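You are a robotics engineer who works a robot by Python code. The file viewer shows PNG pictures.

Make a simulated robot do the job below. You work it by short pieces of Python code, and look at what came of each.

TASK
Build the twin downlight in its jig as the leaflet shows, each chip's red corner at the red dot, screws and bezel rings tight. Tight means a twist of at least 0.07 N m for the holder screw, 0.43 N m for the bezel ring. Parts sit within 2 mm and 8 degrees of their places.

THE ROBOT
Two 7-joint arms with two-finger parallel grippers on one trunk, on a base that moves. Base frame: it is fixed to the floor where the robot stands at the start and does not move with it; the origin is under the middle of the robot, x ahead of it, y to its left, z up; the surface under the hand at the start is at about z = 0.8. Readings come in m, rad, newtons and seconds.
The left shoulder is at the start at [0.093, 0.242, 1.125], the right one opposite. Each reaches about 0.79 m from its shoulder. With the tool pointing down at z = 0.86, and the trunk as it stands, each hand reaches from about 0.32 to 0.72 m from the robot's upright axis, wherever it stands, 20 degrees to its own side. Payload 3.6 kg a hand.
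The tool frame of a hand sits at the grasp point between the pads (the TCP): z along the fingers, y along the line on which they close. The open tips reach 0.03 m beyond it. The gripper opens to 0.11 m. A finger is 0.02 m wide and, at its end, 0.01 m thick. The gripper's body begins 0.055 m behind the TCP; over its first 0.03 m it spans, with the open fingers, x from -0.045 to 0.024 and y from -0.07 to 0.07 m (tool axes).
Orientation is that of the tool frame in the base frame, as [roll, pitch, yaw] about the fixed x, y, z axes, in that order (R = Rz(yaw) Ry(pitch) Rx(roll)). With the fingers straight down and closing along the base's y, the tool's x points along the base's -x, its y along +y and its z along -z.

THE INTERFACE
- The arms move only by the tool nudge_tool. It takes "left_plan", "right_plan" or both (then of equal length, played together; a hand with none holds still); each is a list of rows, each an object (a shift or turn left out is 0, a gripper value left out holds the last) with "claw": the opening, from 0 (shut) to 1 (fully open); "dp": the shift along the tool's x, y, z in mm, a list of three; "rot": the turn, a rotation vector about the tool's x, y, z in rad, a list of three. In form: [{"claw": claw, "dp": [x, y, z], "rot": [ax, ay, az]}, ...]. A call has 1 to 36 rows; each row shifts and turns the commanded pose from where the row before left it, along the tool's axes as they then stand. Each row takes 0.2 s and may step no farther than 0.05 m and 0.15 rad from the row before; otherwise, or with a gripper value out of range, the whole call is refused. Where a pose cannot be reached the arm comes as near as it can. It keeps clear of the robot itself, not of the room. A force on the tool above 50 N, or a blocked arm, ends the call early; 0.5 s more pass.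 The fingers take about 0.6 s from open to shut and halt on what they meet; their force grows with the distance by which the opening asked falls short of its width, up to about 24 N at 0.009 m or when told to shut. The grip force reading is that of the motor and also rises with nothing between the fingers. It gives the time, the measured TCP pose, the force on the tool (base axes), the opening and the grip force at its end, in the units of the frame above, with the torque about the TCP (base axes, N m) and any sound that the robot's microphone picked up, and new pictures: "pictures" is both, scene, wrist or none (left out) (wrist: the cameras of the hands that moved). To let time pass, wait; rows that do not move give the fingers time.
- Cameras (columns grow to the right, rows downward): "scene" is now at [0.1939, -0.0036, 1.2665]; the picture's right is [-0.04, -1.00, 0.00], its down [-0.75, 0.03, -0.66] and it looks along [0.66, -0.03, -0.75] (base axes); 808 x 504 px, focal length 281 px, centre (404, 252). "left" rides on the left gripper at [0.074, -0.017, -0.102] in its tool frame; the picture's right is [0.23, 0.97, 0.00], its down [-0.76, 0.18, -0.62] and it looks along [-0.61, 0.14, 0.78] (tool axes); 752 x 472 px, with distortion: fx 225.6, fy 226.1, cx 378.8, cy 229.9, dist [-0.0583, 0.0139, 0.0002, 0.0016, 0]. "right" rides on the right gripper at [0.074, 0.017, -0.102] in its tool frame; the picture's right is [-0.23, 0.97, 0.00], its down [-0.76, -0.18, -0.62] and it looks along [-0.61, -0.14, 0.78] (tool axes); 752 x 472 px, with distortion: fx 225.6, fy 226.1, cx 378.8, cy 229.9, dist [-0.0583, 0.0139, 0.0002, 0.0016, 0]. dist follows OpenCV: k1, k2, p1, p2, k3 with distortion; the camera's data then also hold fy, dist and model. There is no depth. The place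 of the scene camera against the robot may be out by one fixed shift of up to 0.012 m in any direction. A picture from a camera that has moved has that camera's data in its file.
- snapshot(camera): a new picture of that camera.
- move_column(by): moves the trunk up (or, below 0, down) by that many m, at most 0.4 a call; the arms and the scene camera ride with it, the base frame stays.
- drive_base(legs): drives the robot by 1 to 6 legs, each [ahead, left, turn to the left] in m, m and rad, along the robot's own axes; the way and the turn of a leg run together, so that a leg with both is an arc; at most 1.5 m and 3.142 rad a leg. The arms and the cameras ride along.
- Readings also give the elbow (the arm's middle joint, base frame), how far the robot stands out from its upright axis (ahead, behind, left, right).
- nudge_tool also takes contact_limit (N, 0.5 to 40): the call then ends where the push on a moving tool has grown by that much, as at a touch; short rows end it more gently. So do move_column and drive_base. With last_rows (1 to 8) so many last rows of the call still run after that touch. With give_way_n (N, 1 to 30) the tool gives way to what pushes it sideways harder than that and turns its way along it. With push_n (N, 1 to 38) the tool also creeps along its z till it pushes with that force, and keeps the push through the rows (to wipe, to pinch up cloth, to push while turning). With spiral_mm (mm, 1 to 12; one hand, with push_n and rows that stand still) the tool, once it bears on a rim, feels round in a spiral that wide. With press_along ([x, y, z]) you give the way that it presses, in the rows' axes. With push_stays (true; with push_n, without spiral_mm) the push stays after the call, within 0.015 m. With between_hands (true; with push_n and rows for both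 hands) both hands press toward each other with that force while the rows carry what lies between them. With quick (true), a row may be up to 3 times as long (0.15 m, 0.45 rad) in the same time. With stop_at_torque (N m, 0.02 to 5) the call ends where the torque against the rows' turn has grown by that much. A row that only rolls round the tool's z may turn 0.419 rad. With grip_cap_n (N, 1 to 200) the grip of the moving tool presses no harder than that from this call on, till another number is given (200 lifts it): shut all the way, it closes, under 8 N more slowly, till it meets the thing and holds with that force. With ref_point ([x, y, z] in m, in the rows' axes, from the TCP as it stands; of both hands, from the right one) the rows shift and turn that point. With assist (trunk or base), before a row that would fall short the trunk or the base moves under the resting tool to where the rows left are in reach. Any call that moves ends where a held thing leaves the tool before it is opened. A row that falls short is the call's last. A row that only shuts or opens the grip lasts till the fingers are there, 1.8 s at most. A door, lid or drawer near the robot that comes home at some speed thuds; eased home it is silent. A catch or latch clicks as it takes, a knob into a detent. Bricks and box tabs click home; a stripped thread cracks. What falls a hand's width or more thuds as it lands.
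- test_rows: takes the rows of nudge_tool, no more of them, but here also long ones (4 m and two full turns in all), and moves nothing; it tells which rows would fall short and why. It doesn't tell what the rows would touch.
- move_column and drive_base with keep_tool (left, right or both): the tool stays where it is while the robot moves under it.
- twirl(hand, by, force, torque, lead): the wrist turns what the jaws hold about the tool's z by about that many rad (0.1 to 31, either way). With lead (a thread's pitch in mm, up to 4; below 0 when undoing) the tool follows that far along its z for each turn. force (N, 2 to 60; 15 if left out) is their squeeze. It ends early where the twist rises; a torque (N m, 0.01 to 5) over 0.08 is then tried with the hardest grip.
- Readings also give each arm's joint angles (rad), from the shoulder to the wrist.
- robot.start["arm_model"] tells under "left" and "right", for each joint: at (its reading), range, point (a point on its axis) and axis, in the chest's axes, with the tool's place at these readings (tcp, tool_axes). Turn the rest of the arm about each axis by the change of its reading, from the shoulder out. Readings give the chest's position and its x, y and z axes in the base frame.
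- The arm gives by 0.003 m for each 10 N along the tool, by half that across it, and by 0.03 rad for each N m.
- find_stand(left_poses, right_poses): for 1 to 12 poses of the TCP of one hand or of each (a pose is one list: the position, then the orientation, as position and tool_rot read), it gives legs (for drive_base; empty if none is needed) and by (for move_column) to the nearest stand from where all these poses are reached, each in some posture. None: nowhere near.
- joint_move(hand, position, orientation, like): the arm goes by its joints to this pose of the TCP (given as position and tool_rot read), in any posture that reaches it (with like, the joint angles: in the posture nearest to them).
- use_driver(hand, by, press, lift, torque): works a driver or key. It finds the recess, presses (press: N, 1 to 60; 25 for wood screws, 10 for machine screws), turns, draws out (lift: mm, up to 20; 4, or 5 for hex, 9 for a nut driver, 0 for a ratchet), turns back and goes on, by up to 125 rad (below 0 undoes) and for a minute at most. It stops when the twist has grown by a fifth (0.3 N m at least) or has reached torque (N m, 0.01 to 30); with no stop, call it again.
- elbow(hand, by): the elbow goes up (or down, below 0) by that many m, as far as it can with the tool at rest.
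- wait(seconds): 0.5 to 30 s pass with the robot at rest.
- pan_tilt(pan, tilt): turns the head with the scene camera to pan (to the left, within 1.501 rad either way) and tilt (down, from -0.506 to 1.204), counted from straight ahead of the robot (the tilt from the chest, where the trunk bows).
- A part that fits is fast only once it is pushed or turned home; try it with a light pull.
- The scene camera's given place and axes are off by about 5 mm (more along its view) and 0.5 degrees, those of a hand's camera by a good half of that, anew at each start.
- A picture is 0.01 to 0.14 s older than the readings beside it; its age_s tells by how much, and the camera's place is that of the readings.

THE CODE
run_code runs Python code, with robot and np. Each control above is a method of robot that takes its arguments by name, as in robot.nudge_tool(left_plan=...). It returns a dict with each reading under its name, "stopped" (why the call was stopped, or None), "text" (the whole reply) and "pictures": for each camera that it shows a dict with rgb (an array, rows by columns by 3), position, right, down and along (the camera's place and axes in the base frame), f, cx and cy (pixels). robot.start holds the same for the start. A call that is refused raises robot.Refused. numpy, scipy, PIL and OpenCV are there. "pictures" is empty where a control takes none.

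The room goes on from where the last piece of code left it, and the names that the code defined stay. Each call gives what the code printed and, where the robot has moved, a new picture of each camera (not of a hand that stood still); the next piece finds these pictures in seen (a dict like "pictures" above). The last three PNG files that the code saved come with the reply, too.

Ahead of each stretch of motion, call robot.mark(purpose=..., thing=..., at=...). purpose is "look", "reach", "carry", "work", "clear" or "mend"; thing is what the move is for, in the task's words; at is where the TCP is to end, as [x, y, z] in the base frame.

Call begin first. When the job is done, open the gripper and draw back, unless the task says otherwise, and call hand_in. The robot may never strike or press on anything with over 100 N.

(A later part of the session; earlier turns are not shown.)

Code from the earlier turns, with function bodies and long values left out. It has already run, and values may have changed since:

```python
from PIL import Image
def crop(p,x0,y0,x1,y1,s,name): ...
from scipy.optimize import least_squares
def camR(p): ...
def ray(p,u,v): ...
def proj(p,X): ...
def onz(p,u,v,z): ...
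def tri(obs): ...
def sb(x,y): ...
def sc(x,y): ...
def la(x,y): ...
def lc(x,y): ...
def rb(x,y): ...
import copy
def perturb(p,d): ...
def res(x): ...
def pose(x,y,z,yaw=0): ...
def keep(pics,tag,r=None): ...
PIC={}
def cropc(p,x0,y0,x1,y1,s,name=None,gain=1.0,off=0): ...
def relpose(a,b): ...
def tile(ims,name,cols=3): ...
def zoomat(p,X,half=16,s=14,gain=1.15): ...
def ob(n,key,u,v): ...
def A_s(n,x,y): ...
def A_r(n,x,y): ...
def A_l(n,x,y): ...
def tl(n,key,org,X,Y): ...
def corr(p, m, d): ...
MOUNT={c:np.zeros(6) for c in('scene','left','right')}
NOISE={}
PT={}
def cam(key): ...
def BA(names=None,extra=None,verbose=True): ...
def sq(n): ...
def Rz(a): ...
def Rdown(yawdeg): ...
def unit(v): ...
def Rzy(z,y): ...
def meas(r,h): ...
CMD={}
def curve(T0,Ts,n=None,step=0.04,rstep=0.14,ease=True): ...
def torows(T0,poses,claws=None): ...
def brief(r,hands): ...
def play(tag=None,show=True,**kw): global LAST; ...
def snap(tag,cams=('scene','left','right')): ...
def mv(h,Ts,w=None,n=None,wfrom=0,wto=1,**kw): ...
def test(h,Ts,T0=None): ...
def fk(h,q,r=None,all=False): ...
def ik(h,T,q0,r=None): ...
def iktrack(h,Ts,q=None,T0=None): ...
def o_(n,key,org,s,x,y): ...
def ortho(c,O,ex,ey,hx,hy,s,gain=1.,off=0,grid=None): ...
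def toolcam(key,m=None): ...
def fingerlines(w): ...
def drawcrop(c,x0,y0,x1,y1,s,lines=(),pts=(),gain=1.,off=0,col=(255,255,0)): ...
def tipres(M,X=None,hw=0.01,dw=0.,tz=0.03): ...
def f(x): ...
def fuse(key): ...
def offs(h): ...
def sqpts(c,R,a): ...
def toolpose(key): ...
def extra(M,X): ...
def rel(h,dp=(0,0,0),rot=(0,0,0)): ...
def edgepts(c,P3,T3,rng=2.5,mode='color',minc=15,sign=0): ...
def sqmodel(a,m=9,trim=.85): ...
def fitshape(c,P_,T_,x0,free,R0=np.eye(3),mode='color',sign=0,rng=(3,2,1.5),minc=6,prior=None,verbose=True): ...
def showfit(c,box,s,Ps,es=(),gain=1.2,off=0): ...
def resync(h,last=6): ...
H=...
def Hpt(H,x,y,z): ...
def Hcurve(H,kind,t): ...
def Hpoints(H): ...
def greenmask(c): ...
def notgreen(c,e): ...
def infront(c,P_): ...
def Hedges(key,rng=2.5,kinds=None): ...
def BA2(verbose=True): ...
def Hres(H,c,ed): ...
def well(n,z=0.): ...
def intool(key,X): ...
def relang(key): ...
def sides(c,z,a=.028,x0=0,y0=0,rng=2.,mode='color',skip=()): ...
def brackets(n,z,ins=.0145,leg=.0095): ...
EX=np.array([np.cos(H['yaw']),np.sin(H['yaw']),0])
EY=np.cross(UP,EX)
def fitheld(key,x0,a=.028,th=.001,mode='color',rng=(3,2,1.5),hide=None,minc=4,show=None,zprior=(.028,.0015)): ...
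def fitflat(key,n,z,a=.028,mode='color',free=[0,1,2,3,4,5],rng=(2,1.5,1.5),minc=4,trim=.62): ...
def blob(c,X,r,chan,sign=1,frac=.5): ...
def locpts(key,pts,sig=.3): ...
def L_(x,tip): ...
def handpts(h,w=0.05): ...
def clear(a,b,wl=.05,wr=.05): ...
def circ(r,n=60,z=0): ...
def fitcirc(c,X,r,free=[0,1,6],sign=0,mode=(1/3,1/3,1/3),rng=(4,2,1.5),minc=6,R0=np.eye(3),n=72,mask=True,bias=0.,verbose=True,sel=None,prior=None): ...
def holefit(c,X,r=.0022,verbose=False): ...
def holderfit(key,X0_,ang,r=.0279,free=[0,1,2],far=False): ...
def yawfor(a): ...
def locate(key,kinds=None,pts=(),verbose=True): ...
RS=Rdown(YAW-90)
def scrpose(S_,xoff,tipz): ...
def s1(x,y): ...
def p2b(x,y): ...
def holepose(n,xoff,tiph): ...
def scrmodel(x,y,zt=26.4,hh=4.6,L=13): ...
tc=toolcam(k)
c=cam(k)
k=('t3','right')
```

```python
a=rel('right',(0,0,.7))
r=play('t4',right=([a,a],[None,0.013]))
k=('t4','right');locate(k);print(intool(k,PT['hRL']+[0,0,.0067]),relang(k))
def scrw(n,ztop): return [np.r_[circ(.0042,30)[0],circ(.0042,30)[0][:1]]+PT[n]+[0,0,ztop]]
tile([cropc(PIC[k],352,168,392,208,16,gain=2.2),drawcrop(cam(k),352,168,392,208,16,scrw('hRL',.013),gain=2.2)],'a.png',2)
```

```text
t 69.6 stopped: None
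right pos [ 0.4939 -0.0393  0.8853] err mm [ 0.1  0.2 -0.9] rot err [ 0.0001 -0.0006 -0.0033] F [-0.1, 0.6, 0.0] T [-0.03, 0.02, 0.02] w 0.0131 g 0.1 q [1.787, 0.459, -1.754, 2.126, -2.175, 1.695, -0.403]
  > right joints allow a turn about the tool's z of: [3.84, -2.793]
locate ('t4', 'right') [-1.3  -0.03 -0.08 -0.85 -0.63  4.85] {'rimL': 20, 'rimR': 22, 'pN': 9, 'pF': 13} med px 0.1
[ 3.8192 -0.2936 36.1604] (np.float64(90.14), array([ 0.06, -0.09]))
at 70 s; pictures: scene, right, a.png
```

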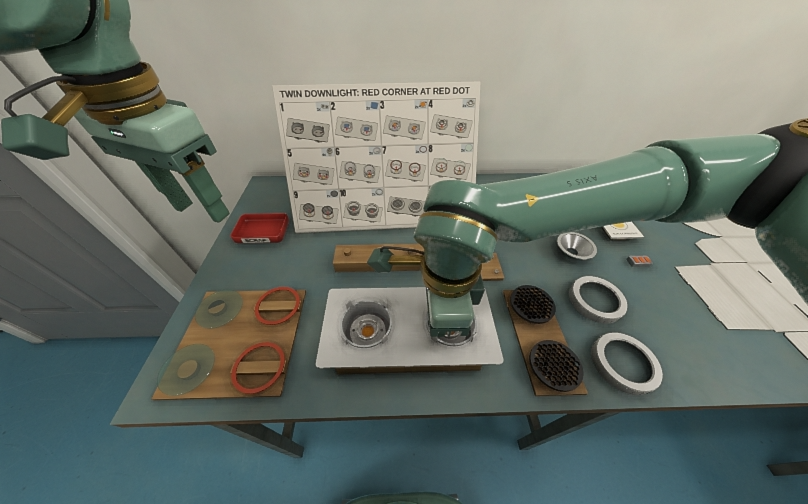

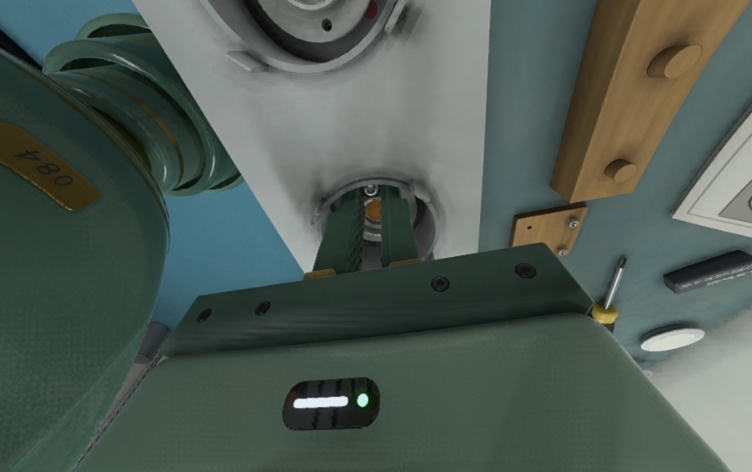

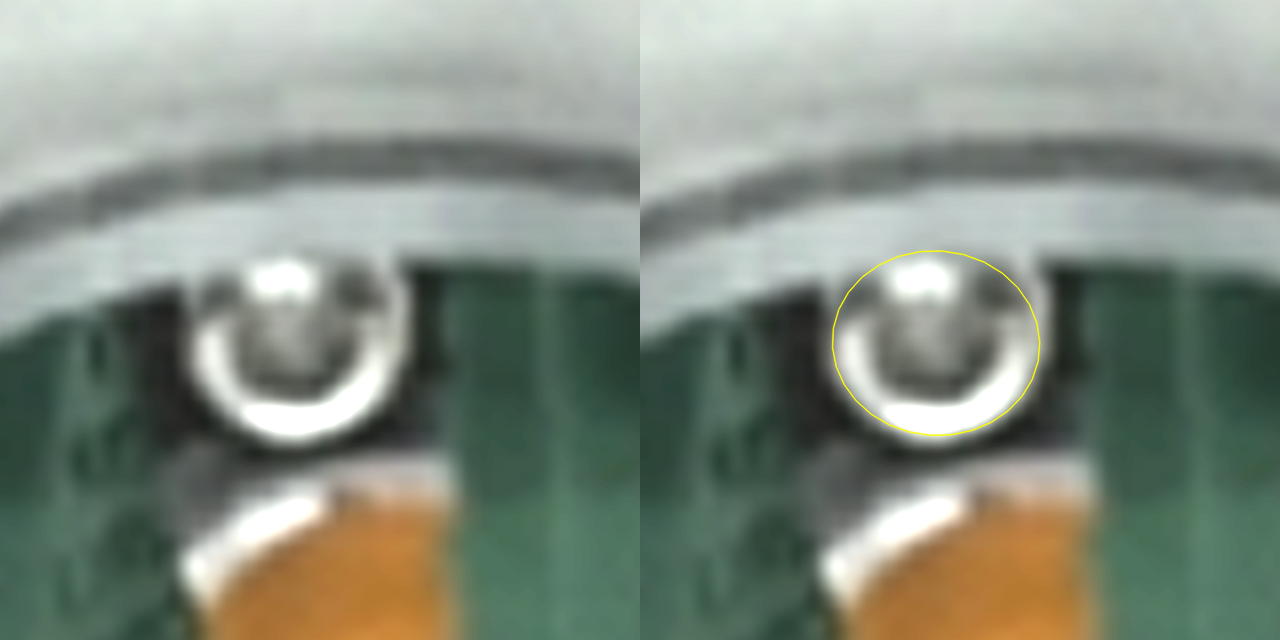

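```python
# board map from the earlier close pictures
kk=('s1','right');c=cam(kk)
for n in('scr1','scr2','scr3'):
    x,Pw,e=fitcirc(c,[PT[n][0],PT[n][1],.8146],.00395,free=[0,1],sign=1,rng=(2,1.5),n=24,mask=False,verbose=False);PT[n]=x[:3]
PT['scr4']=PT['scr3']+PT['scr2']-PT['scr1'];print([PT['scr%d'%i] for i in(1,2,3,4)])
TAKEN={'scr3'}
def locboard(key):
    fuse(key);pts=[]
    for it in range(2):
        c=cam(key);pts=[]
        for n in('scr1','scr2','scr3','scr4'):
            X=PT[n]*[1,1,0]+[0,0,.8075] if n in TAKEN else PT[n]
            if not notgreen(c,proj(c,X))[0] and np.linalg.norm(intool(key,X)[:2])>12: continue
            try:
                x,Pw,e=fitcirc(c,X,.0022 if n in TAKEN else .00395,free=[0,1],sign=-1 if n in TAKEN else 1,rng=(3,2,1.5),n=24,mask=False,verbose=False,minc=5)
                if len(e)>=16: pts.append((X,*proj(c,x[:3])[0]))
            except Exception as ex: print(ex)
        def f(d):
            c=corr(PIC[key],MOUNT[key[1]],d);return np.concatenate([(proj(c,X)[0]-[u,v])/.2 for X,u,v in pts]+[d/np.r_[[.0008,.0008,.0005],[.002,.002,.005]]])
        s=least_squares(f,np.zeros(6),x_scale=1e-3,loss='soft_l1');NOISE[key]=s.x
    print('board',np.round(s.x*1e3,2),np.round(s.fun[:-6]*.2,1))
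def goscrew(n,xoff,tag):
    resync('right',3)
    T=scrpose(PT[n],xoff,PT[n][2]-.0036);robot.mark(purpose='reach',thing='holder screw',at=list(T[0]))
    p,R=CMD['right'];top=.915
    TR=[(p+[0,0,.026],R),(p*[1,1,0]+[.008,-.004,top+.018],R),((p+T[0])/2*[1,1,0]+[0,0,top+.018],RS),(T[0]*[1,1,0]+[-.006,.003,.89],RS),(T[0]+[0,0,.02],RS),T]
    r=play(tag,right=mv('right',TR,w=0.017,wfrom=.3,wto=.6,step=.032))
    k=(tag,'right');locboard(k);v=intool(k,PT[n]);print(v);return v
v=goscrew('scr4',-4,'u1')
Image.fromarray(drawcrop(cam(('u1','right')),320,110,470,230,8,pts=[PT['scr%d'%i] for i in(1,2,4)],gain=1.3)).save('a.png')
```

```text
[array([ 0.6883, -0.1007,  0.8146]), array([ 0.6961, -0.14  ,  0.8146]), array([ 0.6489, -0.1086,  0.8146]), array([ 0.6567, -0.1479,  0.8146])]
resync right [-0.5881  0.8218  0.0233] [-0.0004 -0.0026  0.0022]
t 72.0 stopped: None
right pos [ 0.6576 -0.1466  0.8392] err mm [ 1.7 -2.6 -1.8] rot err [ 0.0005  0.0027 -0.0023] F [-1.0, 1.2, -0.3] T [0.01, -0.02, -0.03] w 0.0173 g 0.1 q [1.745, 0.703, -1.836, 1.684, -2.073, 1.536, -1.019]
  > right joints allow a turn about the tool's z of: [4.363, -2.094]
board [-1.68  0.37  0.65 -0.09  0.71  1.59] [-0.   0.1  0.2 -0.1 -0.1 -0.1 -0.   0.1]
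[-3.1219  0.0749 25.6733]
at 72 s; pictures: scene, right, a.png
```

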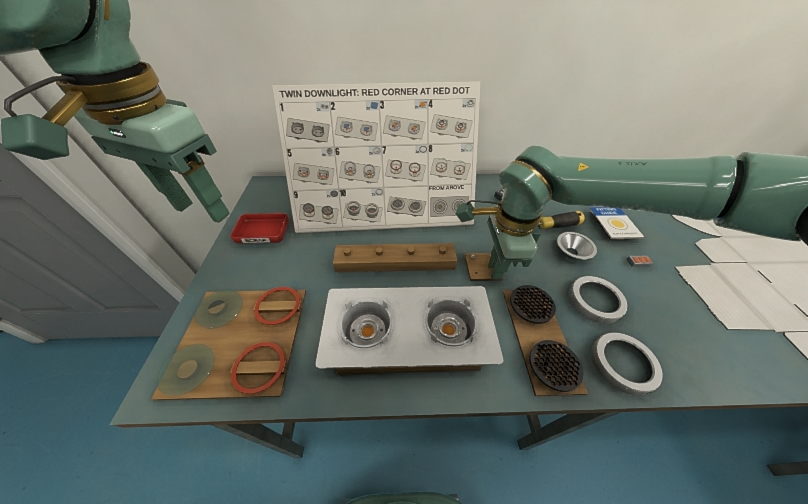

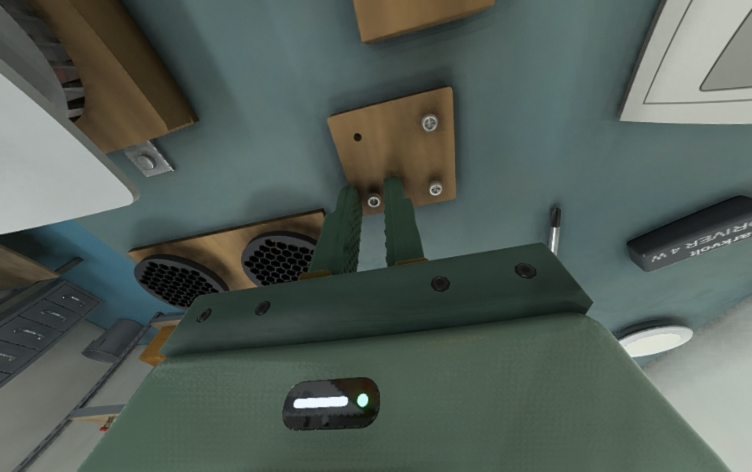

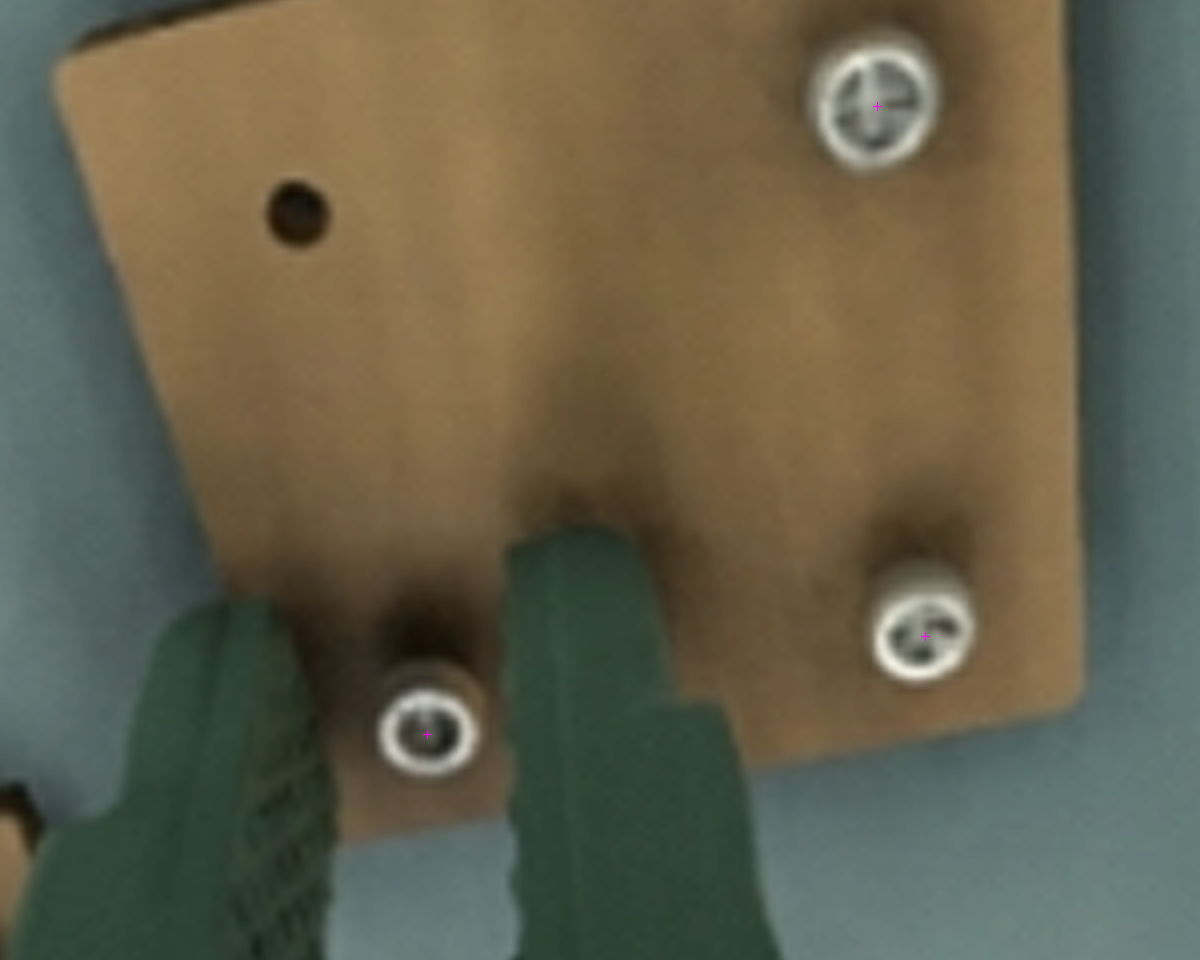

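```python
def gripscrew(n,v,tag,xoff):
    b=rel('right',(np.clip(v[0]-xoff,-1,1)*0.5 if abs(v[0]-xoff)>1 else 0,v[1]*.7 if abs(v[1])>.4 else 0,(v[2]-26.3)*.8))
    r=play(tag,right=([b,b],[None,0.0]),grip_cap_n=8)
    k=(tag,'right');locboard(k);v=intool(k,PT[n]);print('held at',v);TAKEN.add(n);return v
def carryscrew(hole,v,tag):
    robot.mark(purpose='carry',thing='holder screw',at=list(holepose(hole,v[0],14)[0]))
    resync('right',2);p,R=CMD['right'];T=holepose(hole,v[0],73)[0];d=unit((p-T)*[1,1,0])
    TR=[(p+[0,0,.02],R),(p-.02*d+[0,0,.075],R),(T+.03*d,RS),holepose(hole,v[0],52),holepose(hole,v[0],20)]
    r=play(tag,right=mv('right',TR,step=.03))
    k=(tag,'right');locate(k);u=intool(k,PT[hole]+[0,0,.0067]);print('hole',u,relang(k))
    tile([cropc(PIC[k],352,172,392,218,13,gain=2.2),drawcrop(toolcam(k),352,172,392,218,13,scrmodel(v[0],0,v[2])+[(circ(2.2)[0]+u)*1e-3],gain=2.2)],'a.png',2)
    return u
v=gripscrew('scr4',v,'u2',-4)
u=carryscrew('hRR',v,'u3')
```

```text
t 72.8 stopped: None
right pos [ 0.6557 -0.1453  0.8405] err mm [-0.2 -1.3 -1. ] rot err [ 0.0005  0.0027 -0.0023] F [0.3, -0.6, 0.5] T [0.0, -0.01, 0.04] w 0.0086 g 5.5 q [1.747, 0.703, -1.836, 1.686, -2.073, 1.538, -1.019]
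  > right joints allow a turn about the tool's z of: [4.363, -2.094]
board [-1.64 -0.49 -1.09  0.55  0.4   2.79] [-0.1  0.4  0.1  0.  -0.3 -0.1  1.4 -0.5]
held at [-2.7918  0.8124 24.7361]
resync right [-0.1549 -1.1412 -1.4396] [0.0013 0.0031 0.    ]
t 75.3 stopped: None
right pos [ 0.5    -0.0755  0.8937] err mm [-0.6  0.   0.5] rot err [ 0.0003 -0.0016 -0.0043] F [0.3, 0.6, 0.8] T [0.0, -0.01, 0.0] w 0.0079 g 16.8 q [1.817, 0.586, -1.765, 2.201, -2.162, 1.695, -0.457]
  > right joints allow a turn about the tool's z of: [4.014, -2.618]
locate ('u3', 'right') [ 0.13  0.05 -0.29 -0.37 -0.16  5.61] {'rimR': 46, 'pN': 9, 'pF': 12, 'pR': 4} med px 0.07
hole [-3.2089 -1.1177 44.05  ] (np.float64(90.1), array([ 0.11, -0.17]))
at 75 s; pictures: scene, right, a.png
```

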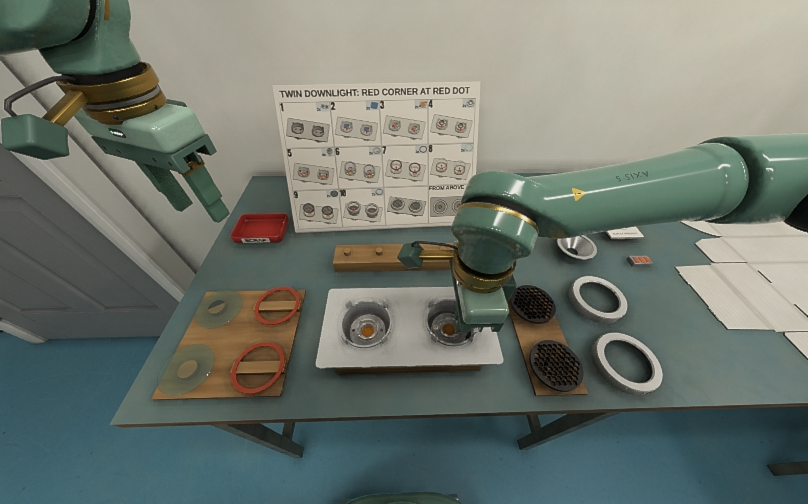

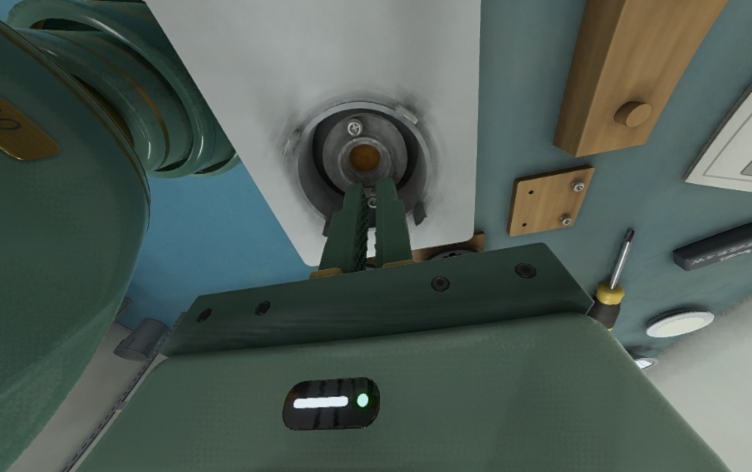

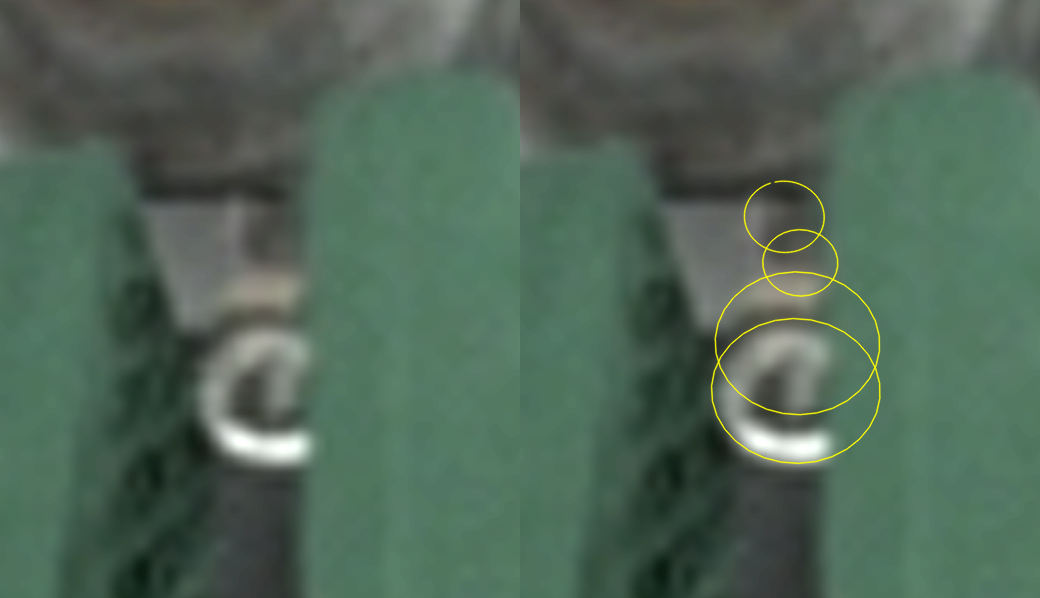

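```python
def locboard(key,skip=None):
    fuse(key);pts=[]
    for it in range(2):
        c=cam(key);pts=[]
        for n in('scr1','scr2','scr3','scr4'):
            if n==skip: continue
            X=PT[n]*[1,1,0]+[0,0,.8075] if n in TAKEN else PT[n]
            if not notgreen(c,proj(c,X))[0] and np.linalg.norm(intool(key,X)[:2])>12: continue
            try:
                x,Pw,e=fitcirc(c,X,.0022 if n in TAKEN else .00395,free=[0,1],sign=-1 if n in TAKEN else 1,rng=(3,2,1.5),n=24,mask=False,verbose=False,minc=5)
                if len(e)>=16: pts.append((X,*proj(c,x[:3])[0]))
            except Exception as ex: print(ex)
        def f(d):
            c=corr(PIC[key],MOUNT[key[1]],d);return np.concatenate([(proj(c,X)[0]-[u,v])/.2 for X,u,v in pts]+[d/np.r_[[.0008,.0008,.0005],[.002,.002,.005]]])
        s=least_squares(f,np.zeros(6),x_scale=1e-3,loss='soft_l1');NOISE[key]=s.x
    print('board',np.round(s.x*1e3,2),np.round(s.fun[:-6]*.2,1))
for t in('u1','u2'):
    NOISE.pop((t,'right'),None);locboard((t,'right'),'scr4');print(intool((t,'right'),PT['scr4']))
for z in(25,25.5,26,26.5): print(onz(toolcam(('u3','right')),373.2,202.4,z*1e-3)*1e3)
tile([cropc(PIC[t,'right'],357,182,392,218,13,gain=g) for t,g in(('u1',1.5),('u2',1.5),('u3',2.2))],'a.png',3)
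k=('u3','right');c=cam(k)
x,Pw,e=fitcirc(c,well('R',.0067),.0279,free=[0,1],sign=1,rng=(2,1.5),minc=3);print(Rz(H['yaw']).T@(x[:3]-well('R'))*1e3)
x,Pw,e=fitcirc(c,PT['hRL']+[0,0,.013],.00395,free=[0,1],sign=1,rng=(2,1.5),n=24,mask=False);print(Rz(H['yaw']).T@(x[:3]-PT['hRL'])*1e3)
```

```text
board [-1.67  0.33  0.51 -0.01  0.59  1.49] [-0.   0.1  0.2 -0.  -0.2 -0. ]
[-3.0852  0.0589 25.5315]
board [-1.66 -0.33 -0.57  0.37  0.77  1.55] [-0.1  0.3  0.1 -0.2 -0.  -0.1]
[-2.9718  0.9428 25.2672]
[-3.1499 -0.078  25.    ]
[-3.4482 -0.1604 25.5   ]
[-3.7466 -0.2428 26.    ]
[-4.0449 -0.3252 26.5   ]
circle mm [497.03 -56.76 849.91] r 27.9 tilt [0. 0.] n 49 med px 0.34
[ 0.1828 -0.193   6.7   ]
circle mm [492.44 -35.37 856.21] r 3.95 tilt [0. 0.] n 24 med px 0.15
[-0.1683 -0.3714 13.    ]
at 75 s; pictures: a.png
```

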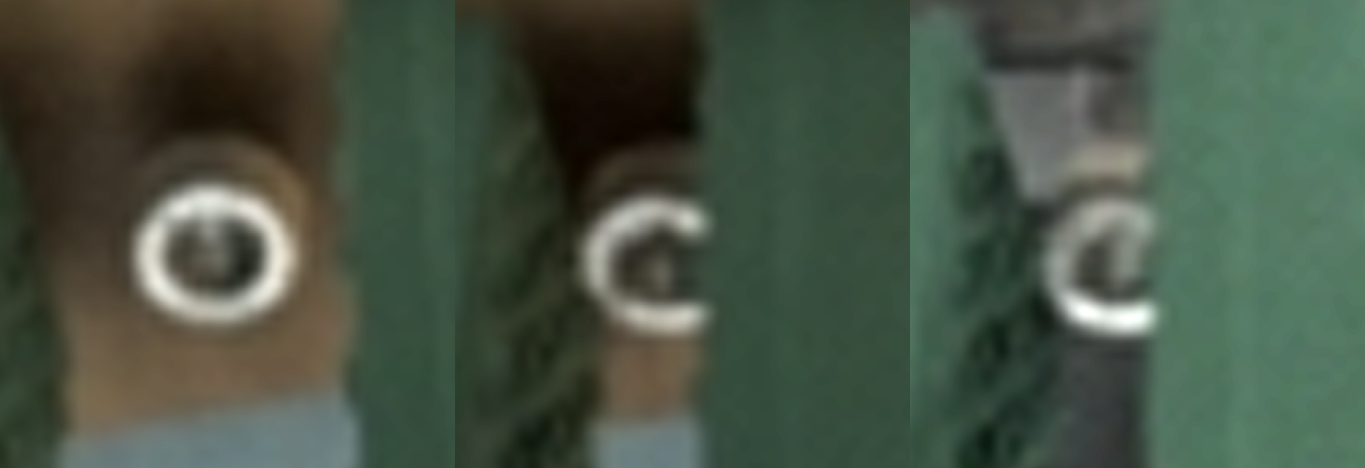

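```python
HOFF={'R':np.array([0.1,-0.17]),'L':np.array([-0.2,0.15])}
def holeintool(key,hole):
    o=HOFF[hole[1]]*1e-3;return intool(key,PT[hole]+o[0]*EX+o[1]*EY+[0,0,.0067])
def insertscrew(hole,v,key,tag,maxit=3):
    tipz=v[2]+13;u=holeintool(key,hole)
    for it in range(maxit):
        e=u[:2]-[v[0],v[1]];dz=u[2]-tipz-1.6
        if it>0 and np.linalg.norm(e)<0.5: break
        g=0.85 if it==0 else 0.7
        rows=[rel('right',(*(g*e),dz*.5)),rel('right',(*(g*e),dz))] if it==0 else [rel('right',(*(g*e),0))]*2
        r=play(f'{tag}{it}',right=(rows,None),show=False);key=(f'{tag}{it}','right');locate(key,verbose=False);u=holeintool(key,hole);print('hole',u,'off',u[:2]-v[:2])
    e=u[:2]-[v[0],v[1]]
    if np.linalg.norm(e)>=0.55: print('not centred');return key,False
    D=u[2]-36.7;n=int(np.ceil(D/.8))
    r=play(tag+'in',right=([rel('right',(*(0.6*e),D*(i+1)/n)) for i in range(n)],None),contact_limit=2.5)
    key=(tag+'in','right');locate(key,verbose=False);u=holeintool(key,hole);print('hole',u,'off',u[:2]-v[:2])
    tile([cropc(PIC[key],352,172,392,218,13,gain=2.2),drawcrop(toolcam(key),352,172,392,218,13,scrmodel(v[0],v[1],v[2])+[(circ(2.2)[0]+u)*1e-3],gain=2.2)],'a.png',2)
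    return key,not r['stopped']
v=np.array([-3.4,-0.1,25.4])
key,ok=insertscrew('hRR',v,('u3','right'),'u4')
```

```text
hole [-3.8212  0.4704 39.9599] off [-0.4212  0.5704]
hole [-3.8381  0.2299 39.6572] off [-0.4381  0.3299]
hole [-3.8214  0.2177 39.6829] off [-0.4214  0.3177]
t 78.3 stopped: None
right pos [ 0.4995 -0.0757  0.8877] err mm [-1.3  0.6  1.5] rot err [ 0.0003 -0.0016 -0.0043] F [0.0, -0.1, 0.0] T [0.02, 0.01, 0.0] w 0.0079 g 16.8 q [1.805, 0.586, -1.775, 2.201, -2.178, 1.684, -0.45]
  > right joints allow a turn about the tool's z of: [4.014, -2.793]
hole [-2.84    0.1364 37.3875] off [0.56   0.2364]
at 78 s; pictures: scene, right, a.png
```

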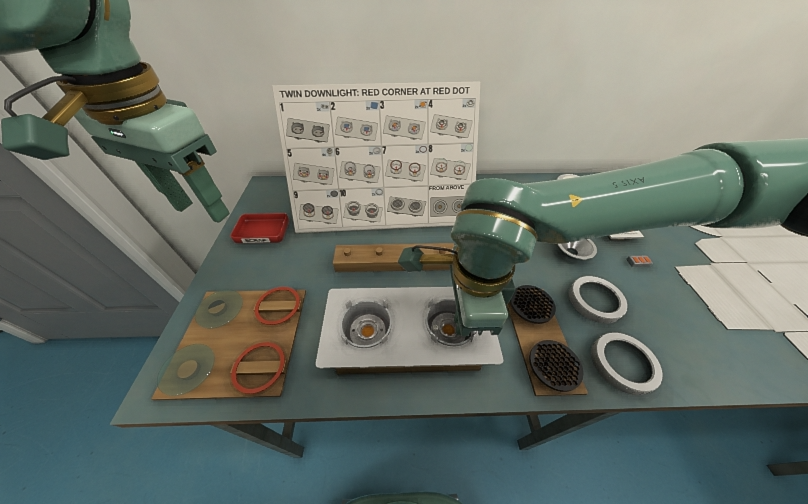

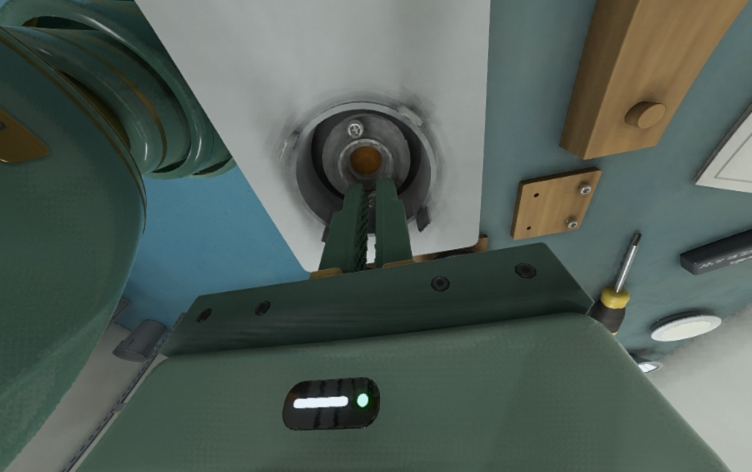

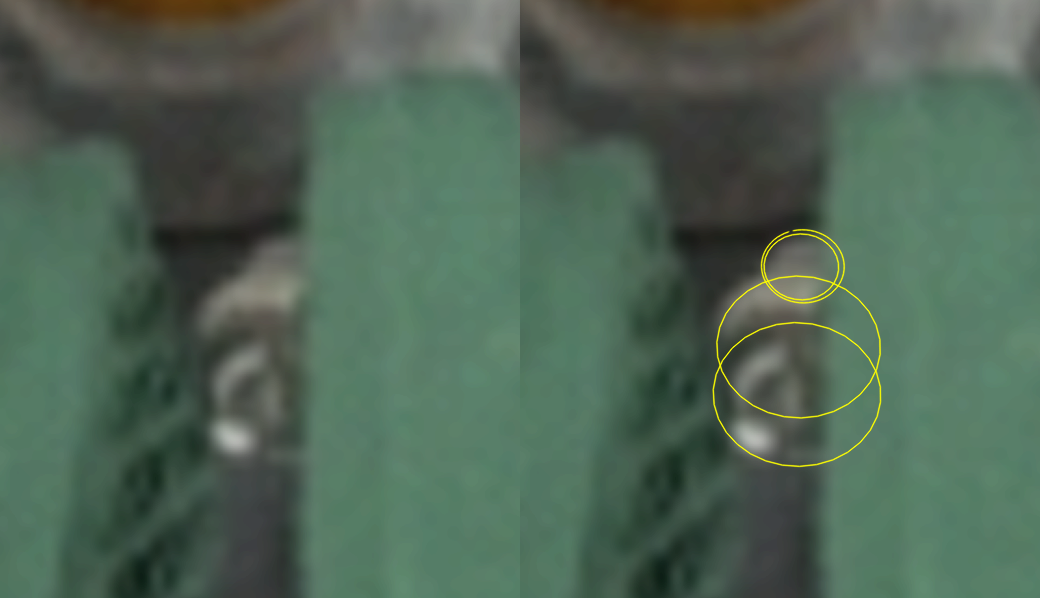

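```python
def dropscrew(hole,v,key,tag):
    u=holeintool(key,hole);e=u[:2]-v[:2]
    a=rel('right',(*(0.5*e),max(0,u[2]-36.3)))
    r=play(tag,right=([a,a],[None,0.013]))
    k=(tag,'right');locate(k,verbose=False);print(holeintool(k,hole))
    tile([cropc(PIC[k],352,172,392,218,13,gain=2.2),drawcrop(cam(k),352,172,392,218,13,scrw(hole,.013),gain=2.2)],'a.png',2)
dropscrew('hRR',v,key,'u5')
```

```text
t 79.0 stopped: None
right pos [ 0.5004 -0.0762  0.8841] err mm [-0.4 -0.2 -1. ] rot err [ 0.0003 -0.0016 -0.0043] F [-0.3, 0.5, 0.2] T [0.03, 0.02, -0.01] w 0.0131 g 0.1 q [1.801, 0.581, -1.777, 2.196, -2.18, 1.682, -0.45]
  > right joints allow a turn about the tool's z of: [4.014, -2.793]
[-4.0963  0.095  36.011 ]
at 79 s; pictures: scene, right, a.png
```

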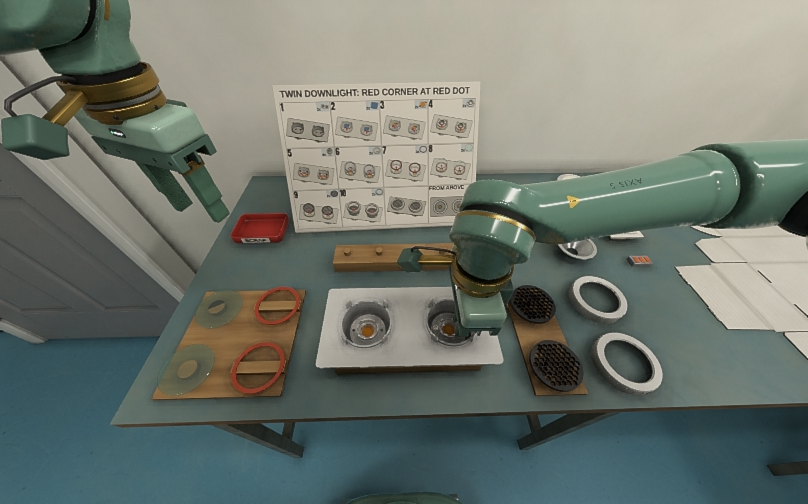

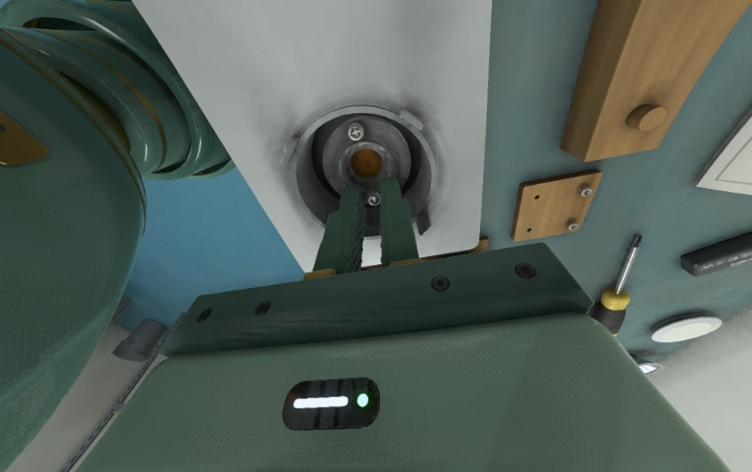

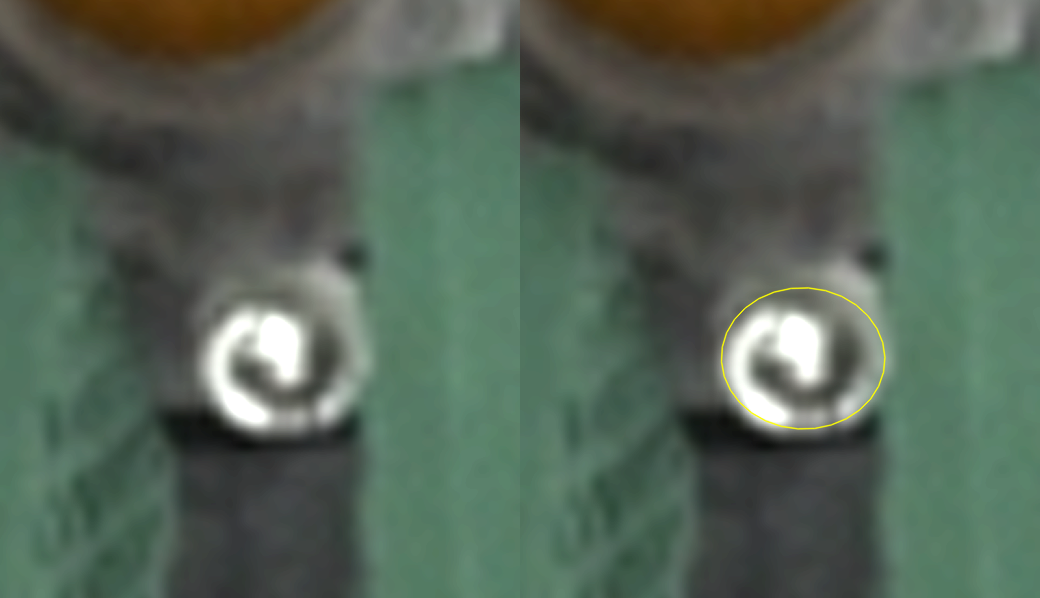

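```python
def gripscrew(n,v,tag,xoff):
    b=rel('right',(np.clip(v[0]-xoff,-1,1)*0.5 if abs(v[0]-xoff)>1 else 0,v[1]*.7 if abs(v[1])>.4 else 0,(v[2]-26.5)*.9))
    r=play(tag,right=([b,b],[None,0.0]),grip_cap_n=8)
    k=(tag,'right');locboard(k,n);v=intool(k,PT[n]);print('held at',v);TAKEN.add(n);return v
v=goscrew('scr1',4,'v1')
v=gripscrew('scr1',v,'v2',4)
tile([cropc(PIC['v1','right'],352,172,392,212,13,gain=1.5),cropc(PIC['v2','right'],352,172,392,212,13,gain=1.5),drawcrop(toolcam(('v2','right')),352,172,392,212,13,scrmodel(v[0],0,v[2]),gain=1.5)],'a.png',3)
```

```text
resync right [-0.4483  1.2783  0.789 ] [-0.0009 -0.0034  0.0021]
t 81.5 stopped: None
right pos [ 0.6902 -0.1063  0.8413] err mm [ 1.2 -1.7  0.3] rot err [-0.0005  0.0025 -0.0033] F [0.4, 0.5, 0.0] T [-0.02, -0.02, 0.03] w 0.017 g 0.0 q [1.74, 0.545, -1.82, 1.466, -2.026, 1.55, -1.089]
  > right joints allow a turn about the tool's z of: [4.538, -1.92]
board [-1.86 -0.21  0.01 -0.26  0.75  0.45] [-0.1 -0.1  0.   0.1]
[ 5.5799  0.7963 26.6596]
t 82.3 stopped: None
right pos [ 0.6913 -0.107   0.8416] err mm [ 1.8 -3.   0.7] rot err [-0.0009  0.0045 -0.0033] F [-0.2, -0.6, 1.4] T [-0.01, -0.02, -0.02] w 0.0085 g 5.5 q [1.738, 0.541, -1.82, 1.457, -2.025, 1.552, -1.094]
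  > right joints allow a turn about the tool's z of: [4.538, -1.92]
board [-1.61  0.75 -0.02  0.5   0.61 -4.14] [-0. -0.]
held at [ 5.3203 -0.6365 26.7673]
at 82 s; pictures: scene, right, a.png
```

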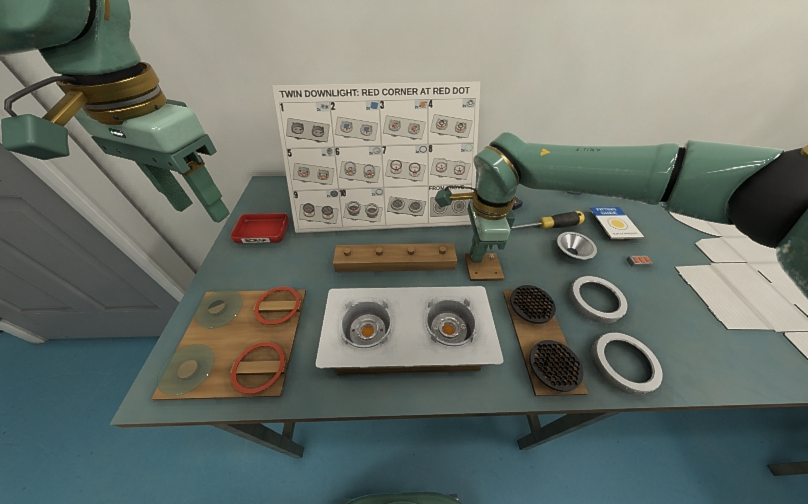

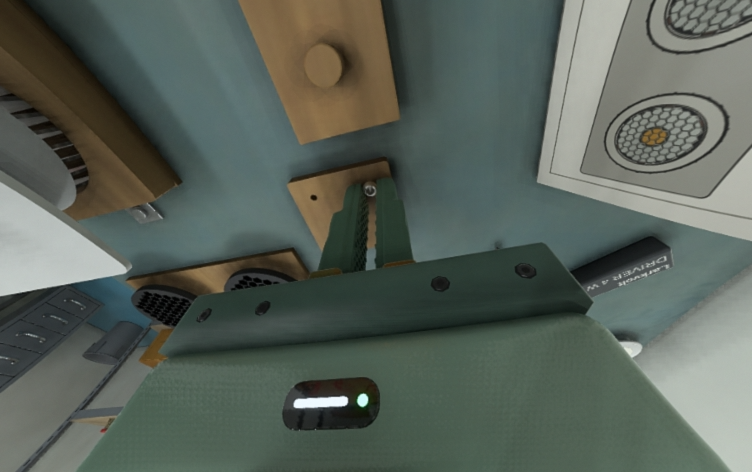

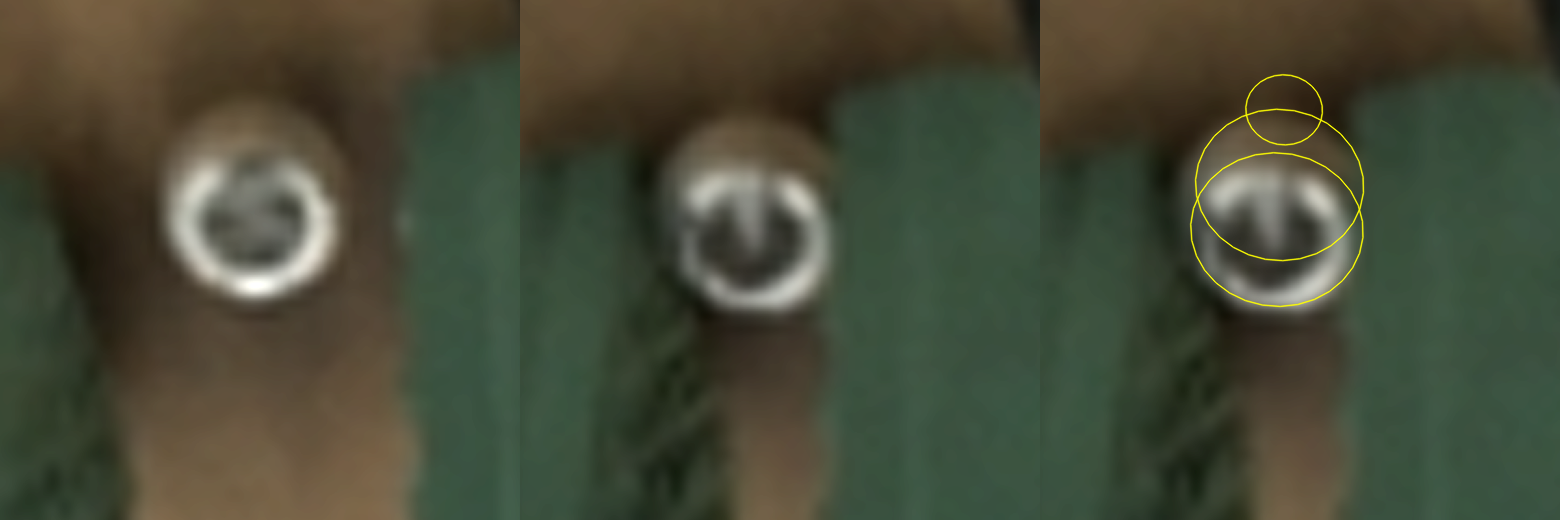

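```python
v=onz(toolcam(('v2','right')),369.9,190.3,.02677)*1e3;print(v)
print(clear(None,[holepose('hLL',5,73),holepose('hLL',5,20)],wr=.01))
u=carryscrew('hLL',v,'v3')
```

```text
[ 4.9633 -0.2789 26.77  ]
[31 59]
resync right [ 0.0663 -1.7323  0.3826] [-0.0005  0.0043 -0.0053]
t 85.5 stopped: None
right pos [0.4684 0.0864 0.8895] err mm [-0.1  0.2 -3.7] rot err [-0.0001 -0.0047 -0.0033] F [0.0, 0.2, -0.3] T [0.02, -0.03, 0.03] w 0.0085 g 7.1 q [1.772, 0.045, -1.712, 1.787, -2.138, 1.724, -0.34]
  > right joints allow a turn about the tool's z of: [3.84, -2.793]
locate ('v3', 'right') [-0.74 -0.24  1.01 -0.85  3.62  3.63] {'rimL': 32, 'pN': 6, 'pF': 10, 'pL': 12} med px 0.09
hole [ 5.5133  0.7639 40.9737] (np.float64(90.0), array([ 0.11, -0.08]))
at 86 s; pictures: scene, right, a.png
```

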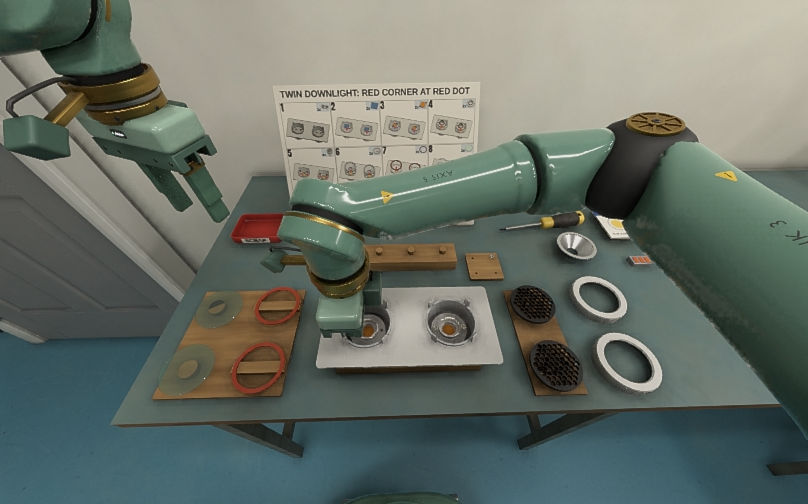

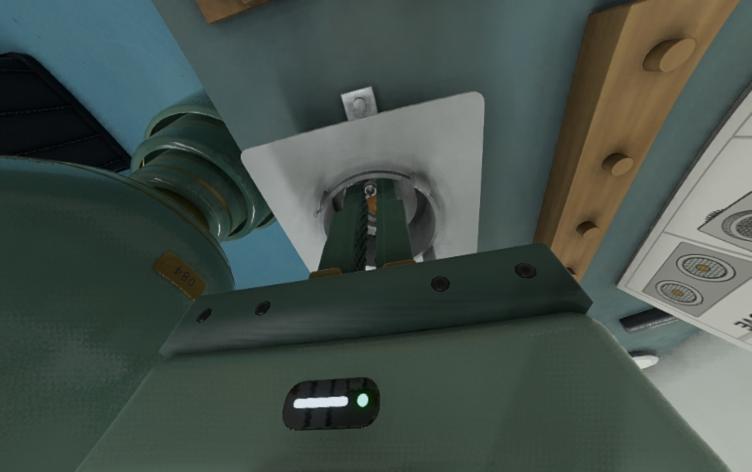

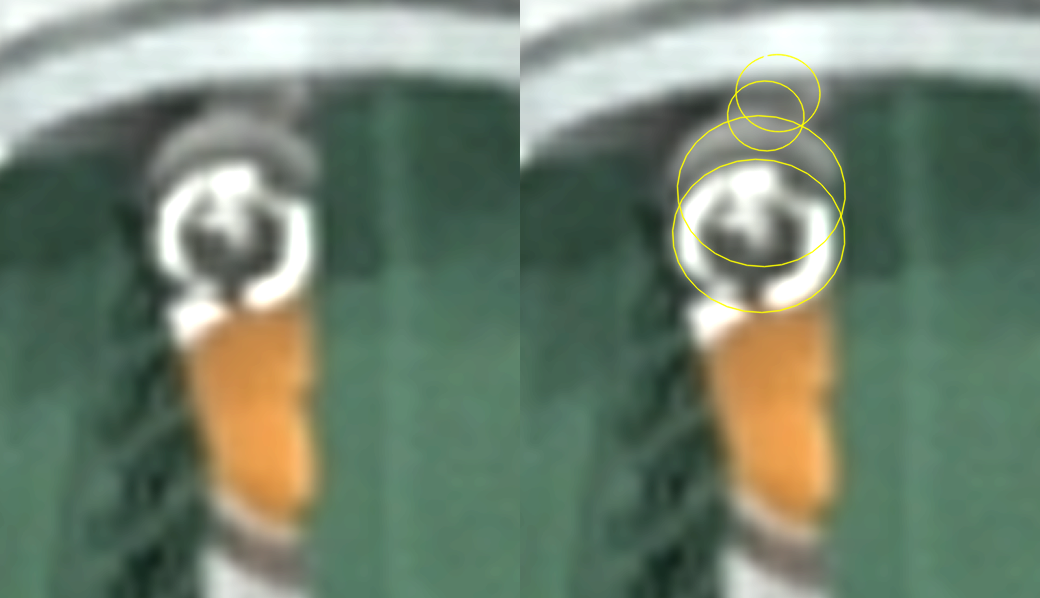

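```python
v=np.array([4.96,-0.15,26.77])
key,ok=insertscrew('hLL',v,('v3','right'),'v4')
```

```text
hole [ 5.0522 -0.0747 41.4363] off [0.0922 0.0753]
t 87.6 stopped: None
right pos [0.4691 0.087  0.8869] err mm [ 0.   0.1 -2. ] rot err [-0.0001 -0.0047 -0.0053] F [0.6, 0.2, -0.7] T [0.0, -0.02, -0.02] w 0.0085 g 7.1 q [1.766, 0.04, -1.717, 1.778, -2.14, 1.719, -0.342]
  > right joints allow a turn about the tool's z of: [3.84, -2.793]
hole [ 4.9755 -0.1906 37.7331] off [ 0.0155 -0.0406]
at 88 s; pictures: scene, right, a.png
```

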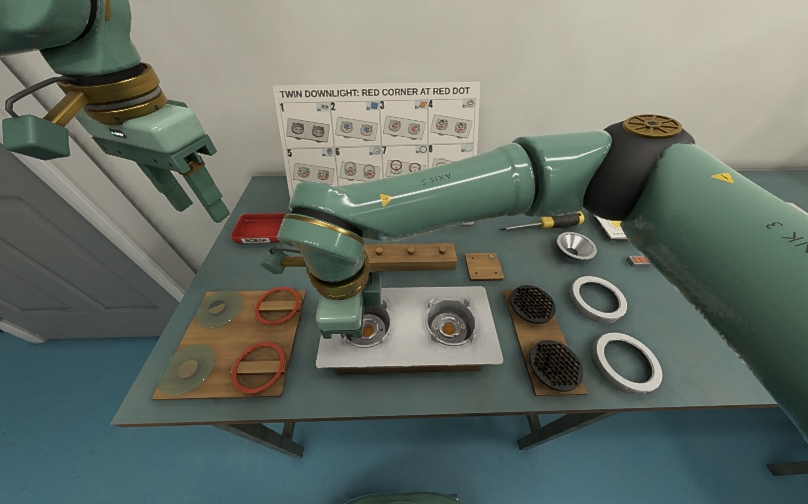

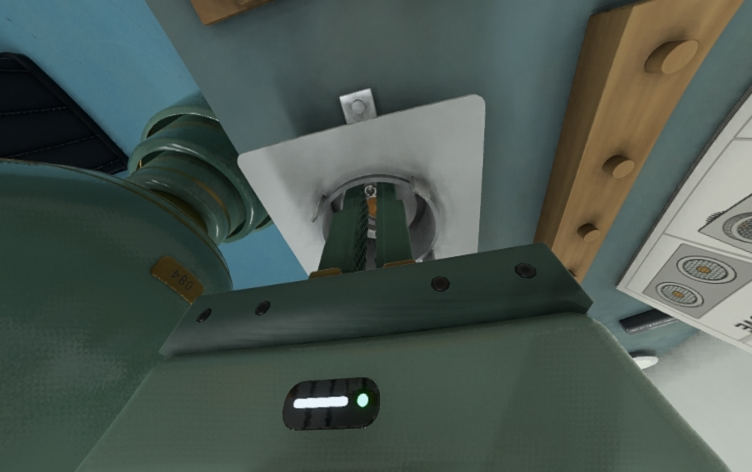

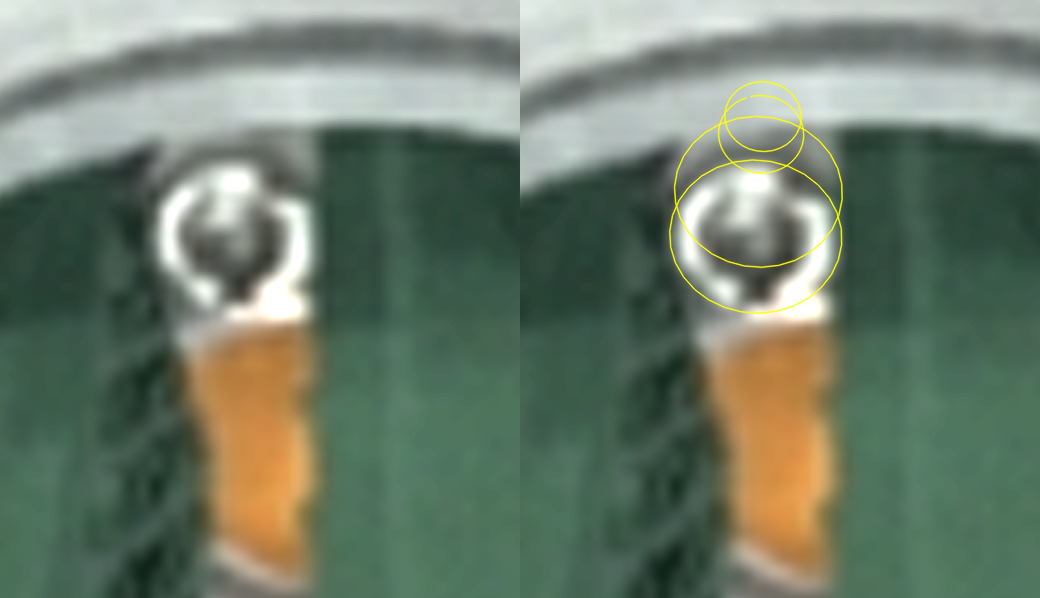

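```python
dropscrew('hLL',v,key,'v5')
```

```text
t 88.6 stopped: None
right pos [0.4697 0.0862 0.8853] err mm [ 0.7 -0.7 -2.1] rot err [-0.0024 -0.0031 -0.0053] F [0.0, -0.1, 2.0] T [0.0, -0.01, 0.02] w 0.0133 g 0.2 q [1.765, 0.038, -1.721, 1.773, -2.14, 1.717, -0.344]
  > right joints allow a turn about the tool's z of: [3.84, -2.793]
[ 4.4798 -0.532  35.7898]
at 89 s; pictures: scene, right, a.png
```

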